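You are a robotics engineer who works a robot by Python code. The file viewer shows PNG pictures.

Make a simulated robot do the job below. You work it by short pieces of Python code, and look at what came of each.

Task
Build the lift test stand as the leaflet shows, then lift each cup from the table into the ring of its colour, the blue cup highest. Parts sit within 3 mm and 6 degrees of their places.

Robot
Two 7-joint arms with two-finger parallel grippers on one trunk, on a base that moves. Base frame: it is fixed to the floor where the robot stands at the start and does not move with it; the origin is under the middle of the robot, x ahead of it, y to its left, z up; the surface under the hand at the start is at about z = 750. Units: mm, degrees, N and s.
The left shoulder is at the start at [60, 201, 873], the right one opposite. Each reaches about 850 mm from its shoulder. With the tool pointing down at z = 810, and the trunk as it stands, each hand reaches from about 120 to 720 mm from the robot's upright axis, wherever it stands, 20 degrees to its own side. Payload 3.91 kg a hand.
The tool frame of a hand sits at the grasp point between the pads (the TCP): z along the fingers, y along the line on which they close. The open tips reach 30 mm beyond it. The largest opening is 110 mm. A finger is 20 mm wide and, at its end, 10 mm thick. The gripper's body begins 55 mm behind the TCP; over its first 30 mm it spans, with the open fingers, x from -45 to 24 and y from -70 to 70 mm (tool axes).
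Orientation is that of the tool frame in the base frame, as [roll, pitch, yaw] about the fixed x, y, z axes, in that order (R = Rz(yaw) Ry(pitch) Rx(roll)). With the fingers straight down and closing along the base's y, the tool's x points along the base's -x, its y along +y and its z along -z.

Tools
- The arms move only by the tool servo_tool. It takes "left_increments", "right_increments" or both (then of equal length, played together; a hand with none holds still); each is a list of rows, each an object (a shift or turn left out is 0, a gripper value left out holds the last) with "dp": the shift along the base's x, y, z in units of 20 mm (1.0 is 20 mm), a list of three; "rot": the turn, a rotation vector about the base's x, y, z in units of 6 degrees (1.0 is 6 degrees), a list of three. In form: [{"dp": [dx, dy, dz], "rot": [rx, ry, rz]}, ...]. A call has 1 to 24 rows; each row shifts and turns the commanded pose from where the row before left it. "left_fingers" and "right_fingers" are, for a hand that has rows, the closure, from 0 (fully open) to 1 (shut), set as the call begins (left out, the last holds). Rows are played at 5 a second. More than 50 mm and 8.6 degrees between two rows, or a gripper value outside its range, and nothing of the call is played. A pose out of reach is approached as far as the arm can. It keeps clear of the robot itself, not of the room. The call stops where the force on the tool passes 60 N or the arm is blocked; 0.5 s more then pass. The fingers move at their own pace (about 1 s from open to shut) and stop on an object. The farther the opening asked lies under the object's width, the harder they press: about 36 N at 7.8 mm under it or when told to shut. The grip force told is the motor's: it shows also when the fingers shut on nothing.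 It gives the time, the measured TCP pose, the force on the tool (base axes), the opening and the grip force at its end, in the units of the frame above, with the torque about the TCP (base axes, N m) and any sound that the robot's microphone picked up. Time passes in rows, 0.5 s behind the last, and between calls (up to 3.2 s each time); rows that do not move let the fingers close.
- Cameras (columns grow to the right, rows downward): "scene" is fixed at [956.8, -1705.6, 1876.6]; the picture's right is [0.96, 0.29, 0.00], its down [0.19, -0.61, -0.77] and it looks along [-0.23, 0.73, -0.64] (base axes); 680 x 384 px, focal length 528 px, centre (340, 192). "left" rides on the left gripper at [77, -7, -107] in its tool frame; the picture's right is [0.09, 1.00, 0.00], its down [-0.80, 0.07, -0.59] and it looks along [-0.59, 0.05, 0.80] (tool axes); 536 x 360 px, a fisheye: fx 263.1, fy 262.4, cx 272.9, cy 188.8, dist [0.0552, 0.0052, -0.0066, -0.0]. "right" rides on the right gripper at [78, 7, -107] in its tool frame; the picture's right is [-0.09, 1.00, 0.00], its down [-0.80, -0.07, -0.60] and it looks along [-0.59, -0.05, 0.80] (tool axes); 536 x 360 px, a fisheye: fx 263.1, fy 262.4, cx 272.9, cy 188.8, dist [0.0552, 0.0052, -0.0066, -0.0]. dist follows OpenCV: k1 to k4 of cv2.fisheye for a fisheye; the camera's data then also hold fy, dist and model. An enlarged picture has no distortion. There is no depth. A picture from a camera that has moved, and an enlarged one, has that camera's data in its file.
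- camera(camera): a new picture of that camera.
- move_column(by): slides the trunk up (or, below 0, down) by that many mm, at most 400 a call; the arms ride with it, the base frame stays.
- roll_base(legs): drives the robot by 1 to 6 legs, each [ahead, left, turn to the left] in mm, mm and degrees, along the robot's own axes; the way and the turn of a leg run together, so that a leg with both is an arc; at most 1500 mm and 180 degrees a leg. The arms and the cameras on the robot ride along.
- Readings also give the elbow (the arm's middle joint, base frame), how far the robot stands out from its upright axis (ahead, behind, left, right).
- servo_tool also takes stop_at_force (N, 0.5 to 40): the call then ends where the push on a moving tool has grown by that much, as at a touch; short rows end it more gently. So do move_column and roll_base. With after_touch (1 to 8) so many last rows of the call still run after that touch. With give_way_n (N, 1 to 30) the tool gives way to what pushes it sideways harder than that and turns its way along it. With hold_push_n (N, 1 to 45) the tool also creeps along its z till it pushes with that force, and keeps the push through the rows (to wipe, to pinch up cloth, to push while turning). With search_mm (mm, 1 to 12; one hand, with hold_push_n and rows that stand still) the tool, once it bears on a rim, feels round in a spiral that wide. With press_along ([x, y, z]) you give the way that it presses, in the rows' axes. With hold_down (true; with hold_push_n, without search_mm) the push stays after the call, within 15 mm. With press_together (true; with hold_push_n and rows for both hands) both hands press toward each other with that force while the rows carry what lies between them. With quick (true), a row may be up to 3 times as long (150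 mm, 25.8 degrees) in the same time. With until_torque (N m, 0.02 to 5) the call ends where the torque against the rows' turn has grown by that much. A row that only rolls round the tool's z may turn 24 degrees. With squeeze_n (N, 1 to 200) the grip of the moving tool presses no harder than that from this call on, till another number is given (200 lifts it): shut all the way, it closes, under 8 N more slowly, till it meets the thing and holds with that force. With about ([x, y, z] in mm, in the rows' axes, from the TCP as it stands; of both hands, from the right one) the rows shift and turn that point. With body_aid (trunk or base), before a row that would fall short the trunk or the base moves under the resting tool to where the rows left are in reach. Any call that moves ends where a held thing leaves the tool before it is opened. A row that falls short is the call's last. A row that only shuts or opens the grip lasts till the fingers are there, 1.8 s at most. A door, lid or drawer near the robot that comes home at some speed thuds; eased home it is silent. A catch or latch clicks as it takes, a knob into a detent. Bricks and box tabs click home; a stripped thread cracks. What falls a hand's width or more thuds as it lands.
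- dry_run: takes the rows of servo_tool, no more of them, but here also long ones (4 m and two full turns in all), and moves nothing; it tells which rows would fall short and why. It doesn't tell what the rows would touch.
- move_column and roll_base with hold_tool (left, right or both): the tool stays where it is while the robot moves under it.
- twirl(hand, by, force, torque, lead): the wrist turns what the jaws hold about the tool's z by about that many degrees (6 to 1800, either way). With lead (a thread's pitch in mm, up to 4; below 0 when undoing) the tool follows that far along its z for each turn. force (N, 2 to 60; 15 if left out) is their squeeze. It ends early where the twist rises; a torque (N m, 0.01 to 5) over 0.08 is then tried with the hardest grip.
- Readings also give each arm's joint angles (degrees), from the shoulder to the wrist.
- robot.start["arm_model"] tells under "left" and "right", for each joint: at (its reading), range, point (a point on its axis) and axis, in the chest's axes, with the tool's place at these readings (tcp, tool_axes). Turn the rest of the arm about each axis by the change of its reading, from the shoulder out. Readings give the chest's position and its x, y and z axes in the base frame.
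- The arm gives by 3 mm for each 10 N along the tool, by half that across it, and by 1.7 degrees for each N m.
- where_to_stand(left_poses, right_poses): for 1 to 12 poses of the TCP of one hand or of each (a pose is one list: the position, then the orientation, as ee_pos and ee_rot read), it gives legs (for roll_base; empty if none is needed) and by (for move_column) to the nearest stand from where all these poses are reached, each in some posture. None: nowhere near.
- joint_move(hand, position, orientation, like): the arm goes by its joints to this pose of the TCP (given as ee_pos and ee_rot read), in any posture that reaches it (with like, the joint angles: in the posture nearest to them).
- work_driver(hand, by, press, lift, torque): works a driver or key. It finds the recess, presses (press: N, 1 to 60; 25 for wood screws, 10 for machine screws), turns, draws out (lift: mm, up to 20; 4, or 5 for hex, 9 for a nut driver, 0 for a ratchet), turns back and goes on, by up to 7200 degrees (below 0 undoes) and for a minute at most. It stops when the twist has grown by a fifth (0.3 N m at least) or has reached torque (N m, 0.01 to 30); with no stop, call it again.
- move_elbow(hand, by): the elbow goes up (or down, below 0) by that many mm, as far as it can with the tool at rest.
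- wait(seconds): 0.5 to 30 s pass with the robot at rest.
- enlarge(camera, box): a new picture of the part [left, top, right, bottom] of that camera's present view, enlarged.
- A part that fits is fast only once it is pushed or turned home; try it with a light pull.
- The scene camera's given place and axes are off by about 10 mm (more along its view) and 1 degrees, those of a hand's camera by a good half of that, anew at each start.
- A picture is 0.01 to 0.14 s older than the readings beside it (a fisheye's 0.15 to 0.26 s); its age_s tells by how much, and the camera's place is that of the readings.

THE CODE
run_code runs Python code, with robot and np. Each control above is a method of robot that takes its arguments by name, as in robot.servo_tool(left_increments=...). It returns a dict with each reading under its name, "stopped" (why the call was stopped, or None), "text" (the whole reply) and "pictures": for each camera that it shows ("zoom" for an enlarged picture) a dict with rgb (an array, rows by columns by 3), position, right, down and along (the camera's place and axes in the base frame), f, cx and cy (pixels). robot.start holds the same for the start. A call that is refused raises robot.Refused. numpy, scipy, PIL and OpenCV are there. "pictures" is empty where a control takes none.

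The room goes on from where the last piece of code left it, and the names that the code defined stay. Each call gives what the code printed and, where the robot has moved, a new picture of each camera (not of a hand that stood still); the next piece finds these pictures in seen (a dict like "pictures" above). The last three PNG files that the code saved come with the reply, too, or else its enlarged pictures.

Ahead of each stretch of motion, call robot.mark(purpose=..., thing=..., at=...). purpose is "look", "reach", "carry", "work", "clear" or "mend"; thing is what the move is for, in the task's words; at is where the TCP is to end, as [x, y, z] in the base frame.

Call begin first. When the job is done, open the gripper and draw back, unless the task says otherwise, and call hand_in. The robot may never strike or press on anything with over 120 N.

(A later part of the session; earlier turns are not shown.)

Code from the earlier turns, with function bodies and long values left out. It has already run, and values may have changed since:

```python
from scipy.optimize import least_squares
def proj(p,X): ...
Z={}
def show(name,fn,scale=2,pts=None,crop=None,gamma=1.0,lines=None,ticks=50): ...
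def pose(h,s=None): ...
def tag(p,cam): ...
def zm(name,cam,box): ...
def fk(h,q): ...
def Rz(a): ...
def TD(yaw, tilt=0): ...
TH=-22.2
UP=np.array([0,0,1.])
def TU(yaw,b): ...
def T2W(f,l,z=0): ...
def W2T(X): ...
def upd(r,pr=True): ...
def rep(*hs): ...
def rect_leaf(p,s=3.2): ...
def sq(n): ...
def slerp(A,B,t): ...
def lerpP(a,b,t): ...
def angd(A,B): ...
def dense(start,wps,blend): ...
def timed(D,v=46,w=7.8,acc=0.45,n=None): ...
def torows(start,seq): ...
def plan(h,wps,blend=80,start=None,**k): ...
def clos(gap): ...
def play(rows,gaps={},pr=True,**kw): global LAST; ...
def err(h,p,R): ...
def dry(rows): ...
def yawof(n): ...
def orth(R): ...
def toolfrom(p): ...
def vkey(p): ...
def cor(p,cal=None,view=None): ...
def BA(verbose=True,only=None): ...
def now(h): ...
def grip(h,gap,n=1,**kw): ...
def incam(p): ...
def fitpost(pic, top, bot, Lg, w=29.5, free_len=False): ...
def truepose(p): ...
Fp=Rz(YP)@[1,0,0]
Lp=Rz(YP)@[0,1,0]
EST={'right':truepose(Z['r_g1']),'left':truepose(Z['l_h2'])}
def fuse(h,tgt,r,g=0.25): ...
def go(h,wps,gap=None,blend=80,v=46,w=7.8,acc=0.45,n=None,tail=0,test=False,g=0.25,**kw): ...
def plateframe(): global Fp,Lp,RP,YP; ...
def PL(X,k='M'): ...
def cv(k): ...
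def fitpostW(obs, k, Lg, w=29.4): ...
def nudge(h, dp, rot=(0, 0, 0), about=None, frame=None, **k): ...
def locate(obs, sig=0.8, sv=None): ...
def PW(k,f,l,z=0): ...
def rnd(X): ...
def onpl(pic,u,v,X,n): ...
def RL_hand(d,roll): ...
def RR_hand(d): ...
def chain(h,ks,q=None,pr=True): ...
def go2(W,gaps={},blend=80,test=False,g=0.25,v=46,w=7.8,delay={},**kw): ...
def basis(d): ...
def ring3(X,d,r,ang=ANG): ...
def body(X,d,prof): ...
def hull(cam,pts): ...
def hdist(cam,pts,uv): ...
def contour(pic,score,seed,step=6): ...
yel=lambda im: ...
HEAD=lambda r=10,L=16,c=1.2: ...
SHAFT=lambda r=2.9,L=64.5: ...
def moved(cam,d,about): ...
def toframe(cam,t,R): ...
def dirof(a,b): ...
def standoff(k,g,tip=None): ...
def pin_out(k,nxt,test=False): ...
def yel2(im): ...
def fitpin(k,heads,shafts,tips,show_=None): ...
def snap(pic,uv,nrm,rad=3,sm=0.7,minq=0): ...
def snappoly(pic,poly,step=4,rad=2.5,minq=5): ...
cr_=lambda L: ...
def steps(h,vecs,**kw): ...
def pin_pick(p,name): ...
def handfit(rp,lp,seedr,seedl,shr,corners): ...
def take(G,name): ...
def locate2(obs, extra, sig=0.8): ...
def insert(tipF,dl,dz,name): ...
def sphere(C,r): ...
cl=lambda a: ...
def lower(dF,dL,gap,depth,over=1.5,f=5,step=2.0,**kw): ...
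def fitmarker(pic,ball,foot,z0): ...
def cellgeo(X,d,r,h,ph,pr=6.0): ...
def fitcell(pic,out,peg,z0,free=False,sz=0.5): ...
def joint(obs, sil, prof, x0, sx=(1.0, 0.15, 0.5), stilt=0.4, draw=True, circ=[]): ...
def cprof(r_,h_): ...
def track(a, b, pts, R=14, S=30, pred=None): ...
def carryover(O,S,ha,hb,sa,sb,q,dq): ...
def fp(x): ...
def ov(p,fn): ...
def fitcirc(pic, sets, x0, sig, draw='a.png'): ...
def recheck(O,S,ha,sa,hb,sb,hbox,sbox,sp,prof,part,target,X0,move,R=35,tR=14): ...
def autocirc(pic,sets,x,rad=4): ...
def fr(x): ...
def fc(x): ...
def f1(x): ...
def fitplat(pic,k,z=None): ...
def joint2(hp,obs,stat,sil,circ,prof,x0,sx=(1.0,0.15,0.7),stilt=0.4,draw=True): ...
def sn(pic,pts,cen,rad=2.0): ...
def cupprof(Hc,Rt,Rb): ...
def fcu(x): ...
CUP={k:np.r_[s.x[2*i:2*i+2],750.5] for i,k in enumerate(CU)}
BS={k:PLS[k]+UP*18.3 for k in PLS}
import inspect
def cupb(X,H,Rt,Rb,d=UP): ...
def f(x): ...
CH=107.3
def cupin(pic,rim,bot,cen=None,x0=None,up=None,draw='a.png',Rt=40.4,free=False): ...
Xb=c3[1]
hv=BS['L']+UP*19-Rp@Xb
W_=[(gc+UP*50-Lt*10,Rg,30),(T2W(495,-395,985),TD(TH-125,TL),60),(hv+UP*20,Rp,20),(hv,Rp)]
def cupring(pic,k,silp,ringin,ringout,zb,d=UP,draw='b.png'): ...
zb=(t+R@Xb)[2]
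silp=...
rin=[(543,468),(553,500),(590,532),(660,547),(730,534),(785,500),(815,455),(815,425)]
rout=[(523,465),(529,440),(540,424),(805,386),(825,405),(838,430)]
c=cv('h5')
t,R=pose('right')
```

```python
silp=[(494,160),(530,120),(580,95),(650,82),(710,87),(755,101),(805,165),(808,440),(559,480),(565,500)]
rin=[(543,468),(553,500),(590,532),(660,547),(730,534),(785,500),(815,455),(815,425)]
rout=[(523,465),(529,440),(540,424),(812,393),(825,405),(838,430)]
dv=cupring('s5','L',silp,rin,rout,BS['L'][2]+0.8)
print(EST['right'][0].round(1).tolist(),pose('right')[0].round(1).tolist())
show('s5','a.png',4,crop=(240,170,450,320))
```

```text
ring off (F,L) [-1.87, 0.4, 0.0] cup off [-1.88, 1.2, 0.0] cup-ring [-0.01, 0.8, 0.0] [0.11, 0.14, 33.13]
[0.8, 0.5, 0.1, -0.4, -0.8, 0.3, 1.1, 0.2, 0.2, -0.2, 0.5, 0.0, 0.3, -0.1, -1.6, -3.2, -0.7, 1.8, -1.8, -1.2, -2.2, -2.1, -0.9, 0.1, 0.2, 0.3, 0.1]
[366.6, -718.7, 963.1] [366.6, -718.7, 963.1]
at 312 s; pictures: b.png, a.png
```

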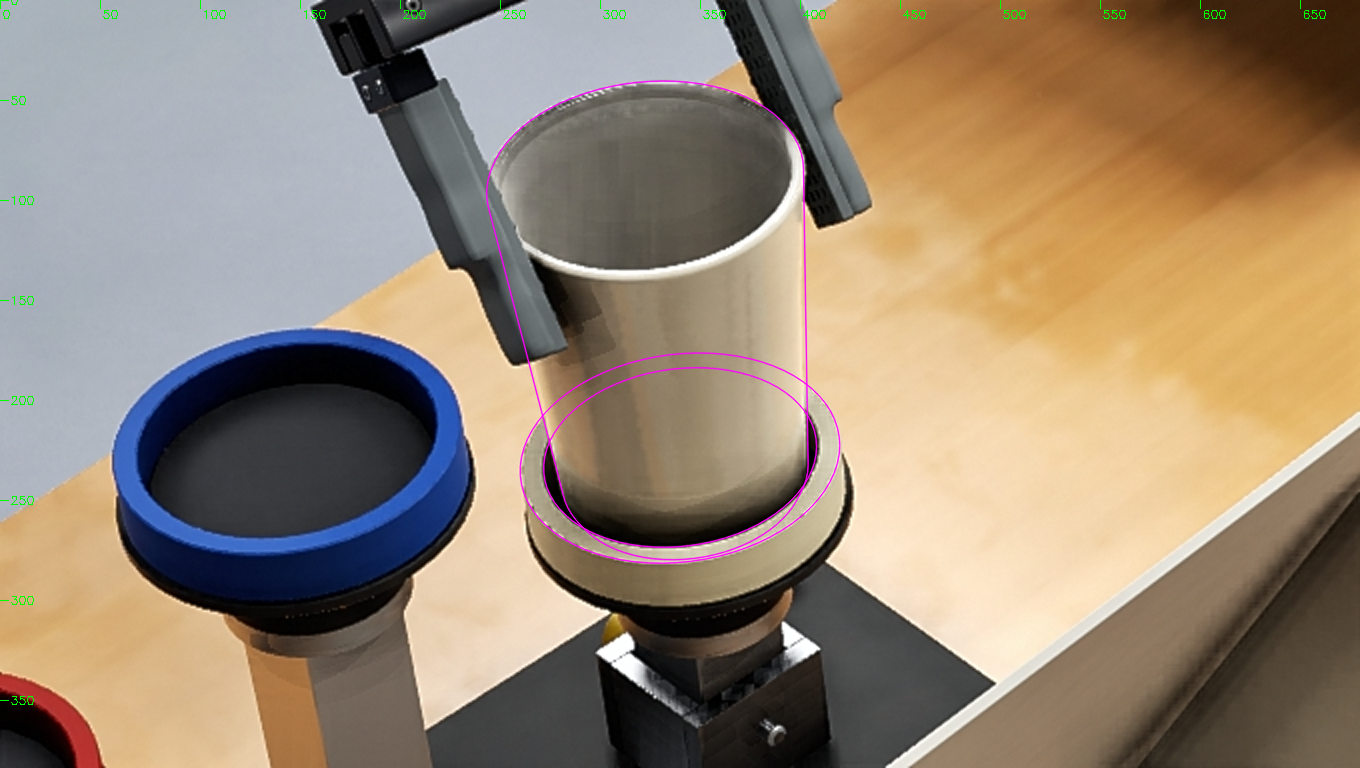

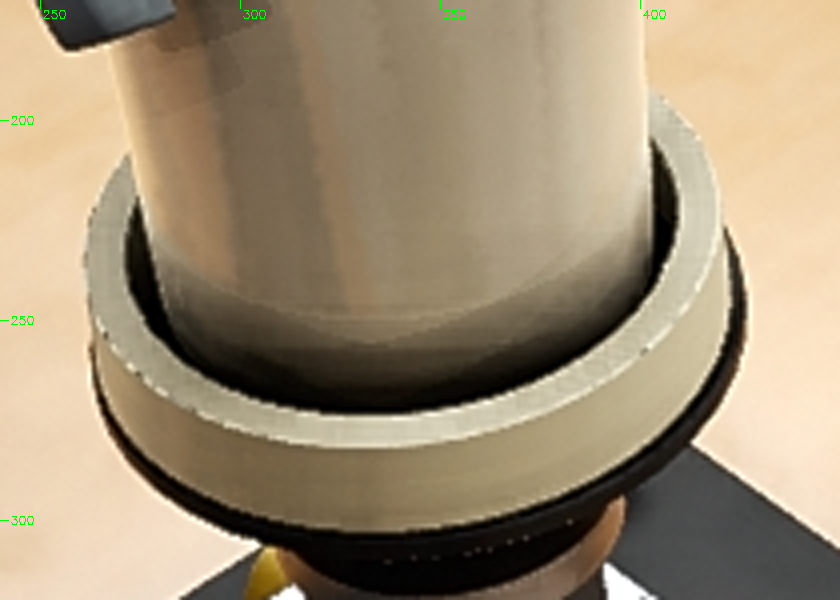

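```python
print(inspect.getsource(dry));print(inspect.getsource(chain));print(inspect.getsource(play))
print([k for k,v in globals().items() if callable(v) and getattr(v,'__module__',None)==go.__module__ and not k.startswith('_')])
t,R=EST['right']
RC=TD(TH-72)
hr=CUP['red']+UP*(CH+14)
W_=[(t-R[:,2]*25+UP*45,R,30),(T2W(700,-500,1080),TD(TH-140,-22),70),(T2W(930,-462,1085),TD(TH-85,-3),70),(hr+UP*70,RC,50),(hr,RC)]
rows,seq=plan('right',W_,80,start=EST['right'],v=44,w=7.5,acc=0.4)
print(len(rows))
for t_,R_ in seq: print(np.round(W2T(t_),0).tolist(), np.round(W2T(t_+R_[:,2]*30),0).tolist())
dry({'right':rows[:24]})
```

```text
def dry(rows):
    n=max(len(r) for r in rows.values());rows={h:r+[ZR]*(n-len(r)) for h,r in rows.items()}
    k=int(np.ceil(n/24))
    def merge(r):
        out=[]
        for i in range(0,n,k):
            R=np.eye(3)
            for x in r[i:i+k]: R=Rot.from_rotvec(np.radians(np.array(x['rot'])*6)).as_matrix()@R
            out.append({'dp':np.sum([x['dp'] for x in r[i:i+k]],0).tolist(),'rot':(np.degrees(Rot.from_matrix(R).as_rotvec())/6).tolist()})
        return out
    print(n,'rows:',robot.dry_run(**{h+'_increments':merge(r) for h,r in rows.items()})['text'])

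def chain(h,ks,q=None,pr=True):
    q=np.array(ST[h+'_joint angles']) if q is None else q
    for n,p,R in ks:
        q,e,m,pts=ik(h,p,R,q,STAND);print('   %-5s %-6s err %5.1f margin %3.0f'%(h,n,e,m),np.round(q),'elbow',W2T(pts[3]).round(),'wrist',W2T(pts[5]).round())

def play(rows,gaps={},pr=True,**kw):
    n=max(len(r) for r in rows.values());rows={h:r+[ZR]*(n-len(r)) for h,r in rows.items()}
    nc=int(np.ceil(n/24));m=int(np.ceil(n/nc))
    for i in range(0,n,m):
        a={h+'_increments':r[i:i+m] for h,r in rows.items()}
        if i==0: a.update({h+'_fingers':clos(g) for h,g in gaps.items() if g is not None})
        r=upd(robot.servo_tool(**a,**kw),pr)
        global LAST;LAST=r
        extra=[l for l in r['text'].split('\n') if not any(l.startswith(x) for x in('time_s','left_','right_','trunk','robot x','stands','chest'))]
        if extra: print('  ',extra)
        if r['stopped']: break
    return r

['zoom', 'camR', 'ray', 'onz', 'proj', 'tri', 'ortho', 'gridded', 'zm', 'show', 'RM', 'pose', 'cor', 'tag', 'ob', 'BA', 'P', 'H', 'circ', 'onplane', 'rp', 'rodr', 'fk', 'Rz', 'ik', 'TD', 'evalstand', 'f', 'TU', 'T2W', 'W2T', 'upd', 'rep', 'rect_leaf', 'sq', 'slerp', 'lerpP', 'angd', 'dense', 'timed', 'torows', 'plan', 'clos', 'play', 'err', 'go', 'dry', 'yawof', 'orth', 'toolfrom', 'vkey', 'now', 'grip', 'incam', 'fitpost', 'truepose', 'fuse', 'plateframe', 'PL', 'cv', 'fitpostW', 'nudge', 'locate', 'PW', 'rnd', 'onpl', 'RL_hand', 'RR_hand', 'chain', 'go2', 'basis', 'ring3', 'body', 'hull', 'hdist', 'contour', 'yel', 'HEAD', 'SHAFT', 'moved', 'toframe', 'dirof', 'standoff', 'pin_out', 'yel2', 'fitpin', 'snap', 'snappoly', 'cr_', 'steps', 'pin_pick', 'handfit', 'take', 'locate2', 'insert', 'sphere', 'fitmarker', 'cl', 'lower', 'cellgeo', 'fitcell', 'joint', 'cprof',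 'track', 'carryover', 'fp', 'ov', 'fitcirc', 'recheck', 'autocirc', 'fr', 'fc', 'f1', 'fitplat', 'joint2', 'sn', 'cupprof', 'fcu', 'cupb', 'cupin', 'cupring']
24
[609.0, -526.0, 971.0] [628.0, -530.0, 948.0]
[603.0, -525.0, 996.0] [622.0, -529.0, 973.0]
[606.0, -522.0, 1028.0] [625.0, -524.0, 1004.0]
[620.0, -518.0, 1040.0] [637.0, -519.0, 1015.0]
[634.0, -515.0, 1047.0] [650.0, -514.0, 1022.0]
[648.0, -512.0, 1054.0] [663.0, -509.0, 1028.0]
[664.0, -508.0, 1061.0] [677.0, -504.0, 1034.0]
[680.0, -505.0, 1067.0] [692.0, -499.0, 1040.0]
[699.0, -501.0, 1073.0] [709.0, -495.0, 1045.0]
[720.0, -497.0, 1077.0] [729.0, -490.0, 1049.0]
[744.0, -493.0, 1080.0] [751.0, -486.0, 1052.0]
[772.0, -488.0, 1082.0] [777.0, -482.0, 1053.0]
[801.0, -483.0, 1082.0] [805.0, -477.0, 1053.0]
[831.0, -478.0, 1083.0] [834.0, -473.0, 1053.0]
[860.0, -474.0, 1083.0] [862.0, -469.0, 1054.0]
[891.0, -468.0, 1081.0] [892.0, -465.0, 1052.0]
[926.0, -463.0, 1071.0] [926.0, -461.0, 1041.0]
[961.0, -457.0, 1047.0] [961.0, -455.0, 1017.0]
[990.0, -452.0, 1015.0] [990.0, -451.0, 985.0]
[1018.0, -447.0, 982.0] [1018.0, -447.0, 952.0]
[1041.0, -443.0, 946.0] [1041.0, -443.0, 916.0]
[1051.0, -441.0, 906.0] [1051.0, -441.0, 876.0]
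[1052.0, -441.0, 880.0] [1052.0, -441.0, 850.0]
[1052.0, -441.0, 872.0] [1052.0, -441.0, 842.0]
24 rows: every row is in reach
at 312 s; pictures: scene
```

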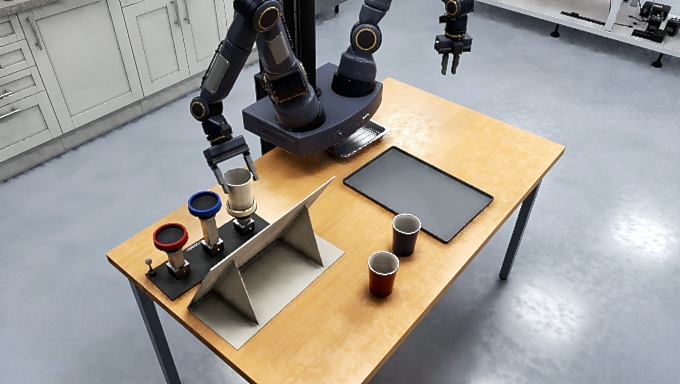

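```python
robot.mark(purpose='clear',thing='cream cup',at=(t-R[:,2]*25+UP*45).round(1).tolist())
grip('right',96)
hr=CUP['red']+UP*(CH+38)
W_=[(t-R[:,2]*25+UP*45,R,30),(T2W(700,-500,1080),TD(TH-140,-22),70),(T2W(940,-460,1088),TD(TH-85,-3),70),(hr+UP*60,RC,50),(hr,RC)]
robot.mark(purpose='reach',thing='red cup',at=(CUP['red']+UP*CH).round(1).tolist())
rows,seq=plan('right',W_,80,start=EST['right'],v=44,w=7.5,acc=0.4);print(len(rows))
r=go('right',W_,v=44,w=7.5,acc=0.4,g=0,n=min(24,len(rows)))
zm('s6','scene',[206,160,276,232]);show('s6','c.png',2)
zm('s7','scene',[350,230,420,302]);show('s7','b.png',2)
zm('h7','right',[168,50,398,260]);show('h7','a.png',2)
```

```text
t 312.9 stopped None
   ["right joints allow a turn about the tool's z of: [140.0, -200.0]"]
right pos [367.2, -719.0, 961.9] rot [179.8, -39.4, -33.4] F [0.1, -0.7, -0.6] M [0.01, 0.03, 0.01] gap 95.3 grip 0.1 q [34.7, 15.5, -69.7, 129.0, 77.8, 59.7, 30.6]
base [408.3, -188.3, -21.6] chest [407.6, -190.6, 1101.1]
24
t 318.1 stopped None
   ["right joints allow a turn about the tool's z of: [140.0, -240.0]"]
right pos [807.1, -807.6, 894.9] rot [-180.0, -0.4, 85.7] F [0.2, 0.7, -0.4] M [0.0, -0.02, 0.02] gap 95.3 grip 0.2 q [14.9, 57.9, -15.7, 52.6, -5.6, 62.9, 52.4]
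base [408.2, -188.3, -21.6] chest [410.2, -191.3, 1100.7]
  err [-0.4 -1.6 -0.9] [0.4, -0.03, -0.1]
at 318 s; pictures: scene, right, c.png, b.png, a.png
```

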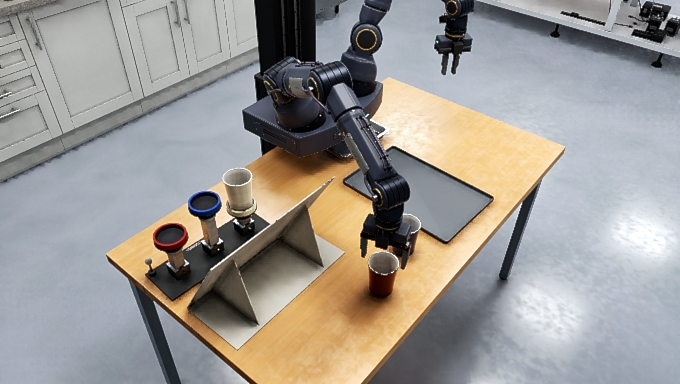

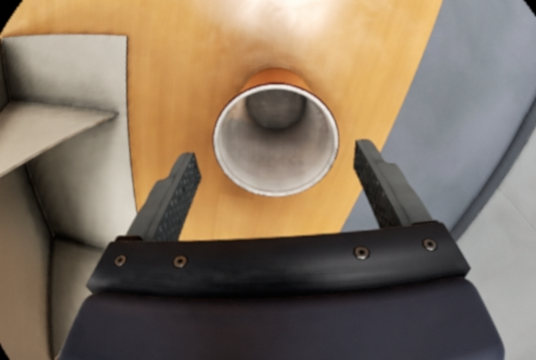

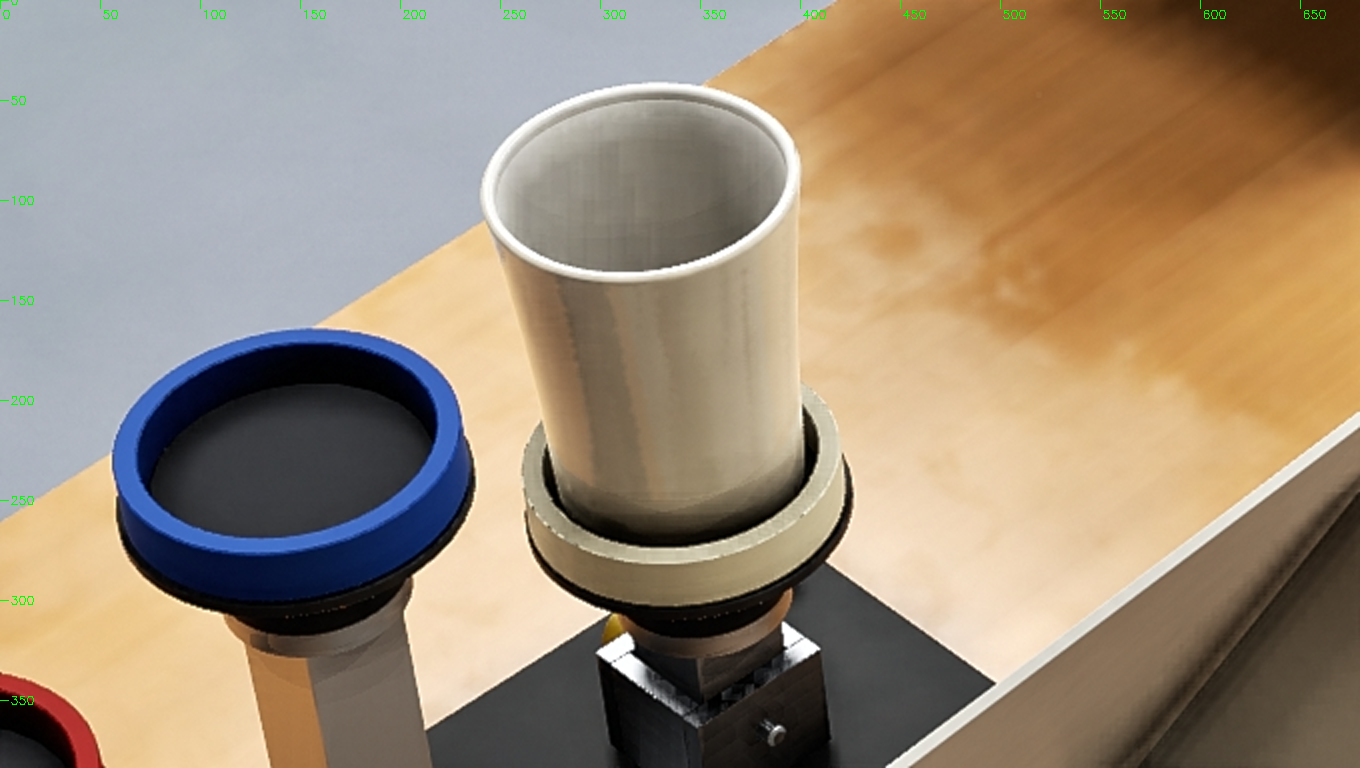

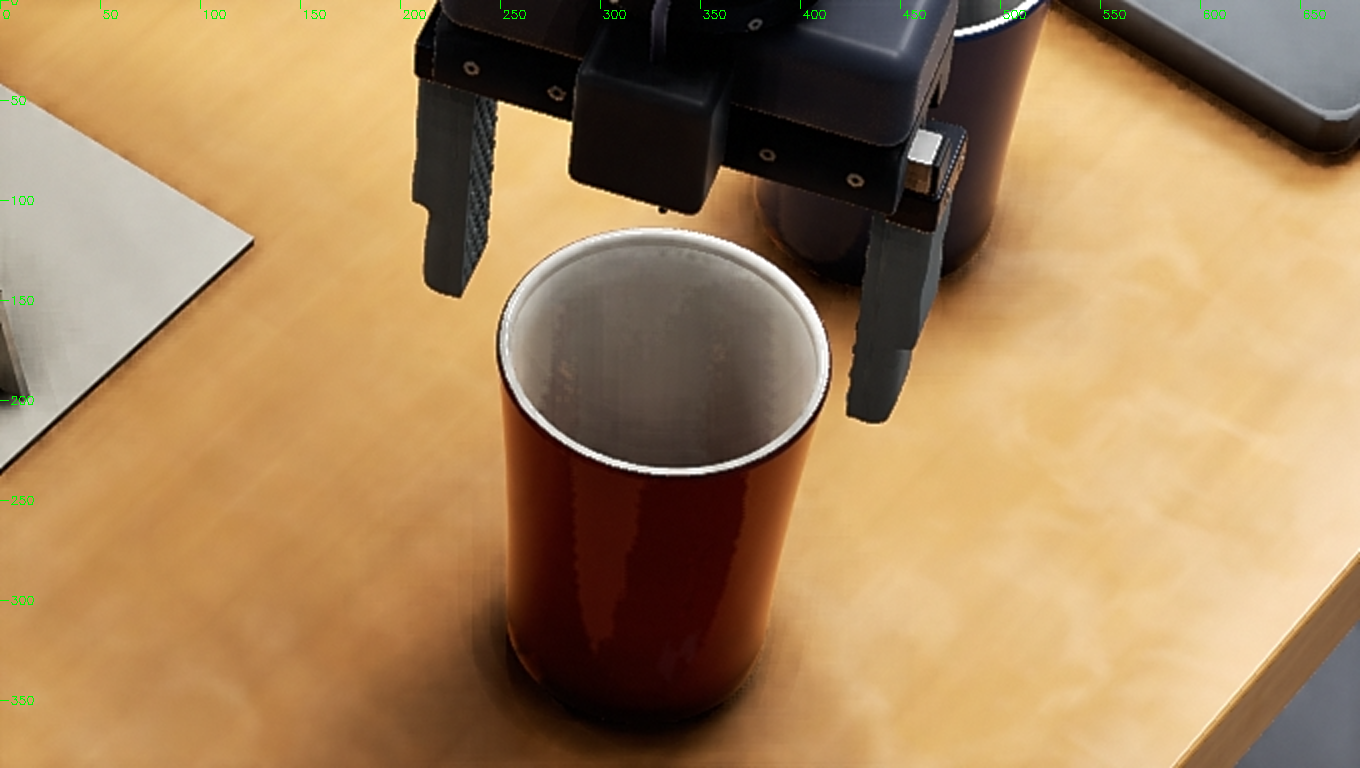

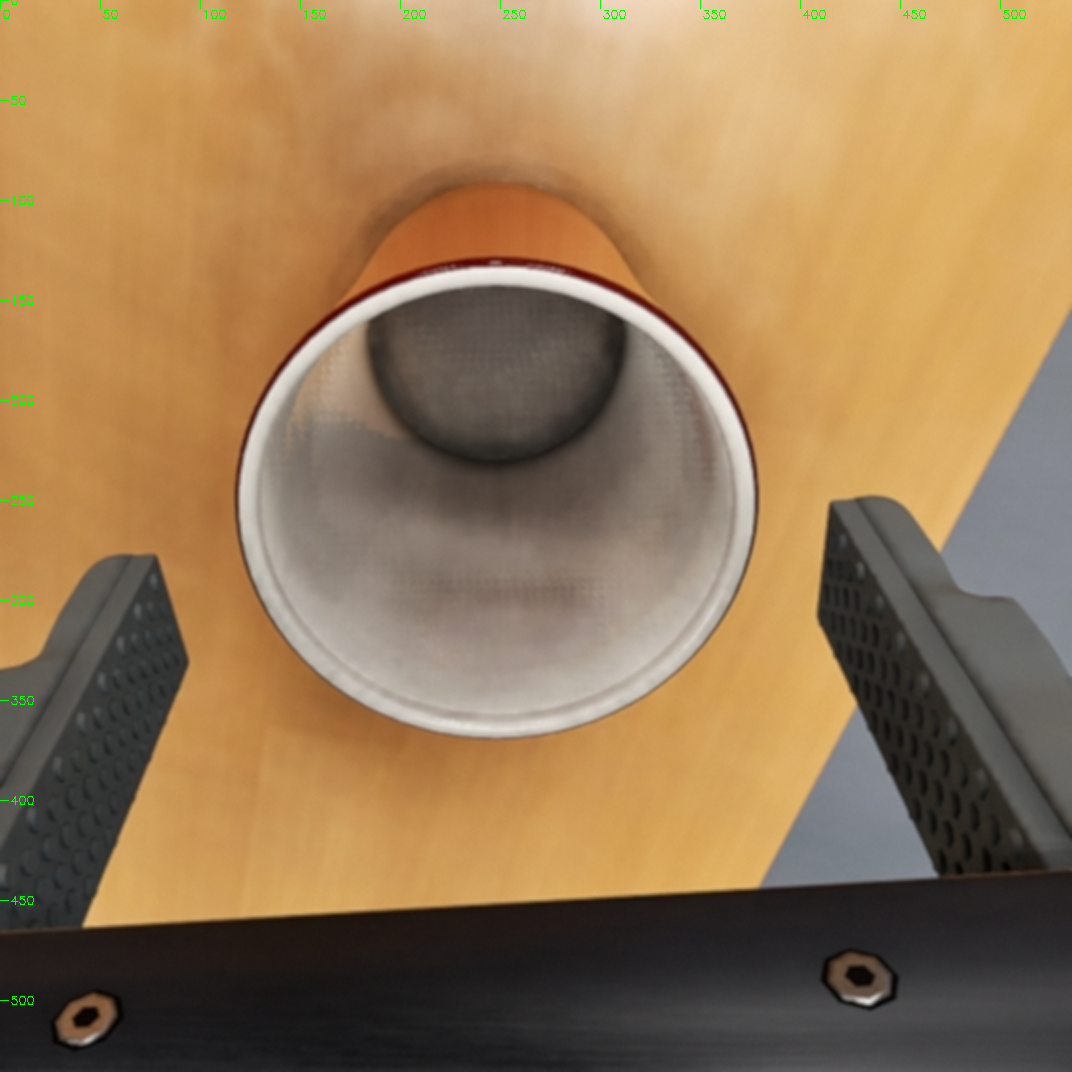

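```python
rim=[(236,505),(247,428),(283,362),(345,304),(420,268),(496,257),(570,267),(645,298),(707,355),(745,420),(759,500),(747,580),(710,645),(650,697),(575,729),(500,739),(420,729),(345,697),(285,645),(248,580)]
bot=[(366,340),(380,395),(425,445),(497,466),(565,446),(612,397),(628,340)]
bot=sn('h7',bot,(497,340),1.5)
c7=cupin('h7',rim,bot,x0=[0,0,38])
t0,R0=toolfrom(Z['h7']);print((t0+R0@c7[1]).round(1).tolist(),CUP['red'],((t0-EST['right'][0])@RC).round(1).tolist(),((pose('right')[0]-EST['right'][0])@RC).round(1).tolist())
ci=incam(Z['h7']);show('h7','b.png',2,lines=[cl(hull(ci,cupb(c7[1],CH,40.4,33.1,c7[2])[0])[1])])
```

```text
rim centre in tool [3.34, 1.0, 38.9, -0.78, -0.06, 40.4, 30.59] base [0.82, 1.32, 146.17] axis [0.0235, -0.003, -0.9997]
[-0.5, 0.1, -0.5, -0.5, 0.5, 0.6, -0.1, 0.7, -0.9, -0.5, -0.7, 1.7, 2.0, 0.5, -1.3, -2.1, -1.6, -0.0, 1.5, 1.4, -0.2, 0.4, 0.4, 0.4, 0.6, 0.4, 0.0, -2.6, -0.2, 0.0, 2.3]
[810.0, -805.1, 746.9] [ 807.5 -806.   750.5] [-1.2, 1.4, 2.8] [-1.6, -0.2, 0.9]
at 318 s; pictures: a.png, b.png
```

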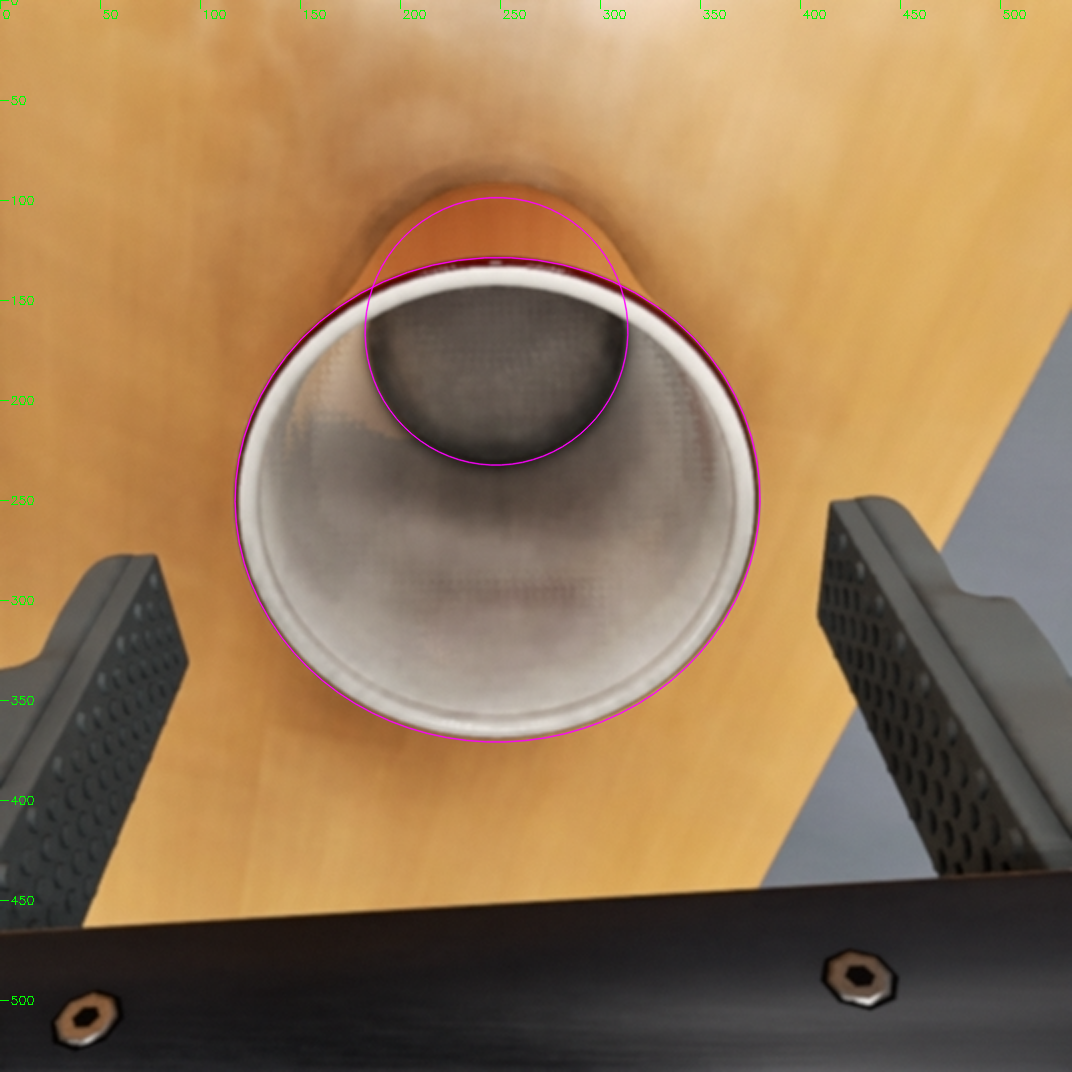

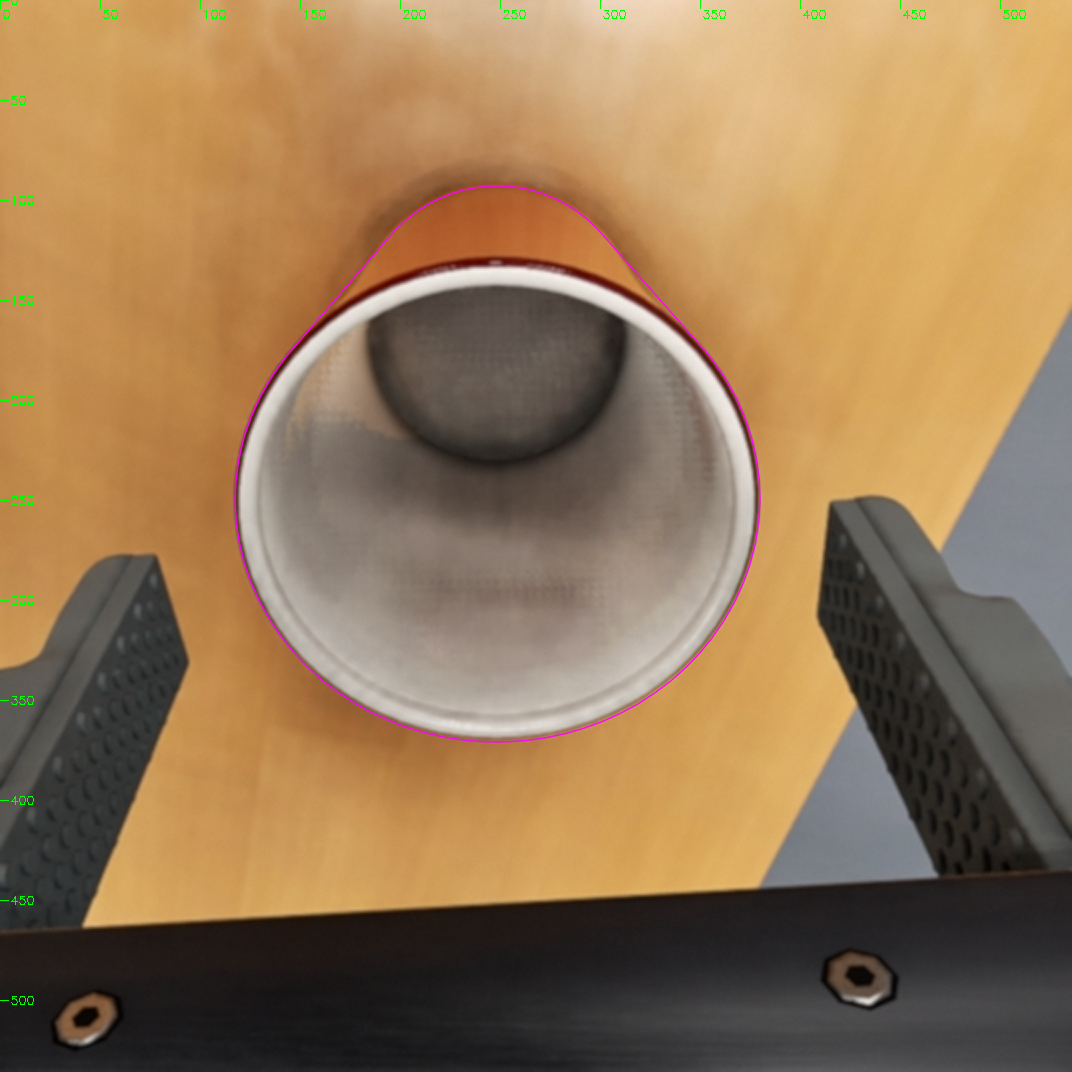

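```python
gr=EST['right'][0]+RC@np.array([2.6,1.2,39.5])
robot.mark(purpose='reach',thing='red cup',at=gr.round(1).tolist())
r=go('right',[(gr,RC)],n=5,g=0)
zm('h8','right',[168,80,398,260]);show('h8','a.png',2)
```

```text
t 319.5 stopped None
   ["right joints allow a turn about the tool's z of: [140.0, -240.0]"]
right pos [810.2, -804.2, 855.7] rot [-180.0, -0.4, 85.7] F [0.2, 0.9, -0.5] M [-0.02, 0.01, 0.02] gap 95.3 grip 0.1 q [15.9, 61.7, -15.6, 52.5, -5.3, 59.1, 52.6]
base [408.3, -188.3, -21.6] chest [410.2, -191.3, 1100.7]
  err [ 1.4 -0.7 -0.6] [0.4, -0.03, -0.1]
at 320 s; pictures: scene, right, a.png
```

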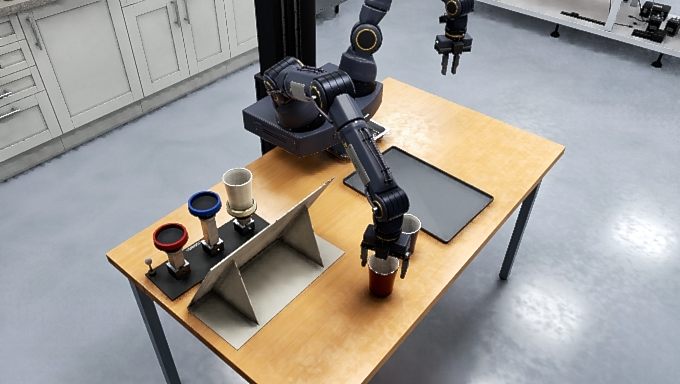

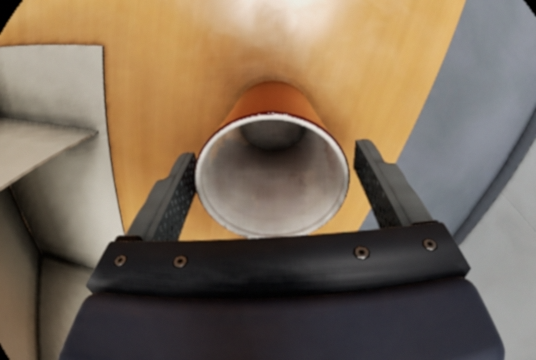

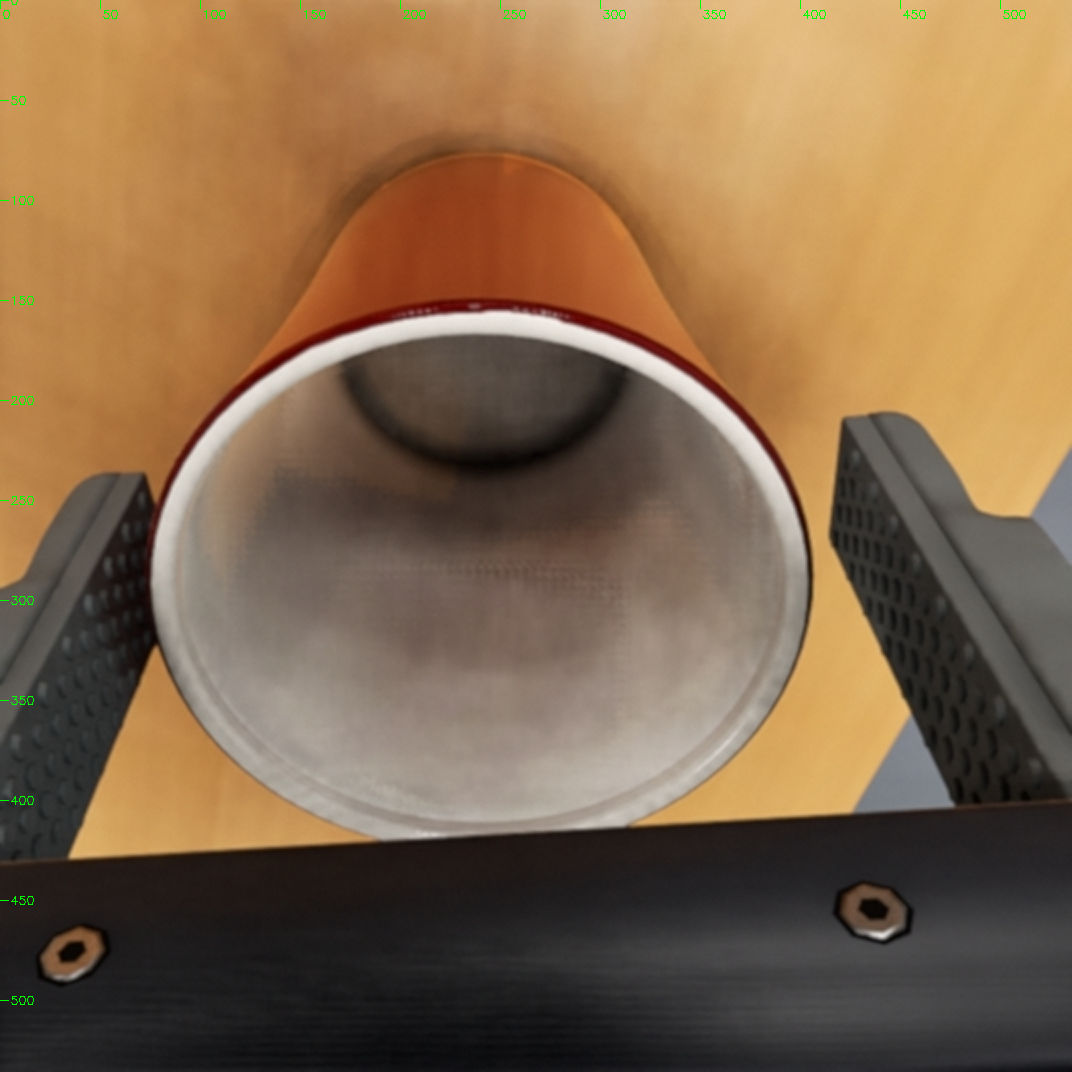

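```python
rim=[(148,580),(160,495),(200,424),(265,363),(340,324),(410,304),(480,298),(560,306),(630,329),(700,369),(762,425),(799,495),(812,570),(801,650),(768,714),(710,778),(640,823),(370,838),(290,802),(225,751),(178,688)]
bot=[(343,375),(370,421),(420,459),(487,474),(550,461),(602,423),(629,375)]
bot=sn('h8',bot,(487,330),1.5)
c8=cupin('h8',rim,bot,x0=[0,0,0])
```

```text
rim centre in tool [0.12, -1.68, -0.05, -0.94, -0.05, 40.42, 30.71] base [-2.67, -1.4, 107.21] axis [0.026, -0.0026, -0.9997]
[0.7, 1.4, 0.5, -0.1, -0.7, -0.2, -0.2, 0.0, -0.5, -0.3, 2.2, 1.0, -0.1, 0.3, -1.0, -0.6, 0.8, -0.3, -0.8, -0.7, 0.0, -0.5, 0.9, 0.2, 1.0, 1.0, 0.7, -0.6, -3.1, -0.2, 0.2, 2.7]
at 320 s; pictures: a.png
```

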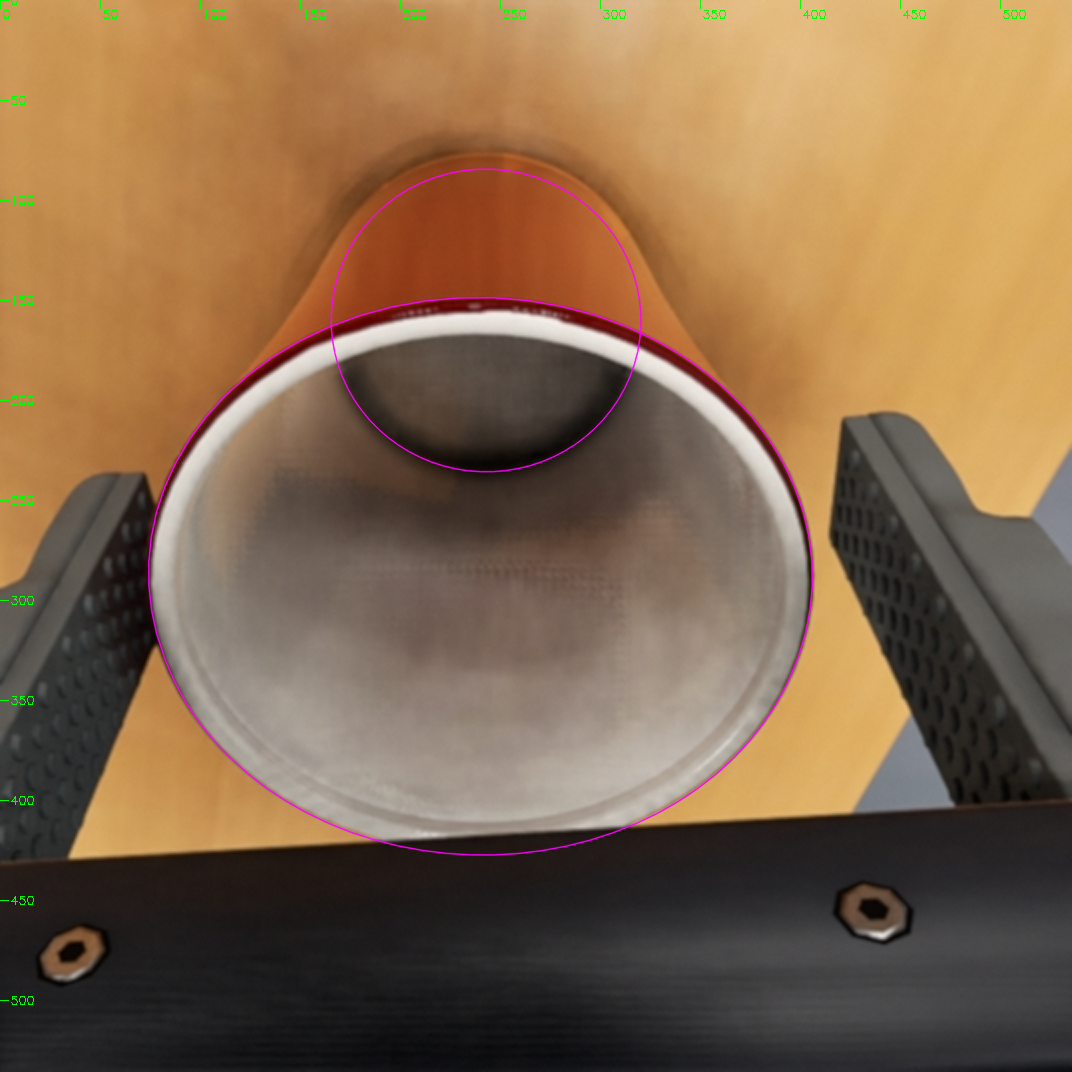

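```python
gr=gr+RC@np.array([0,-2.1,0.6])
robot.mark(purpose='reach',thing='red cup',at=gr.round(1).tolist())
r=go('right',[(gr,RC)],n=1,g=0)
r=grip('right',0,squeeze_n=25)
zm('h9','right',[168,80,398,260]);show('h9','a.png',2)
zm('s9','scene',[350,230,420,302]);show('s9','b.png',2)
```

```text
t 320.2 stopped None
   ["right joints allow a turn about the tool's z of: [140.0, -240.0]"]
right pos [806.4, -803.4, 854.9] rot [-179.9, -0.4, 85.7] F [0.6, 0.9, -0.5] M [0.03, 0.02, 0.0] gap 95.3 grip 0.0 q [16.0, 61.5, -15.6, 53.1, -5.3, 58.8, 52.5]
base [408.3, -188.3, -21.6] chest [410.2, -191.4, 1100.7]
  err [-0.4 -0.1 -0.8] [0.41, 0.07, -0.1]
t 321.9 stopped None
   ["right joints allow a turn about the tool's z of: [140.0, -240.0]"]
right pos [806.1, -802.7, 856.2] rot [-179.8, 0.1, 85.7] F [0.4, -0.7, 0.1] M [-0.06, -0.06, -0.02] gap 79.7 grip 20.9 q [15.7, 61.3, -15.9, 53.5, -5.5, 58.4, 52.8]
base [408.3, -188.3, -21.6] chest [410.3, -191.4, 1100.7]
at 322 s; pictures: scene, right, a.png, b.png
```

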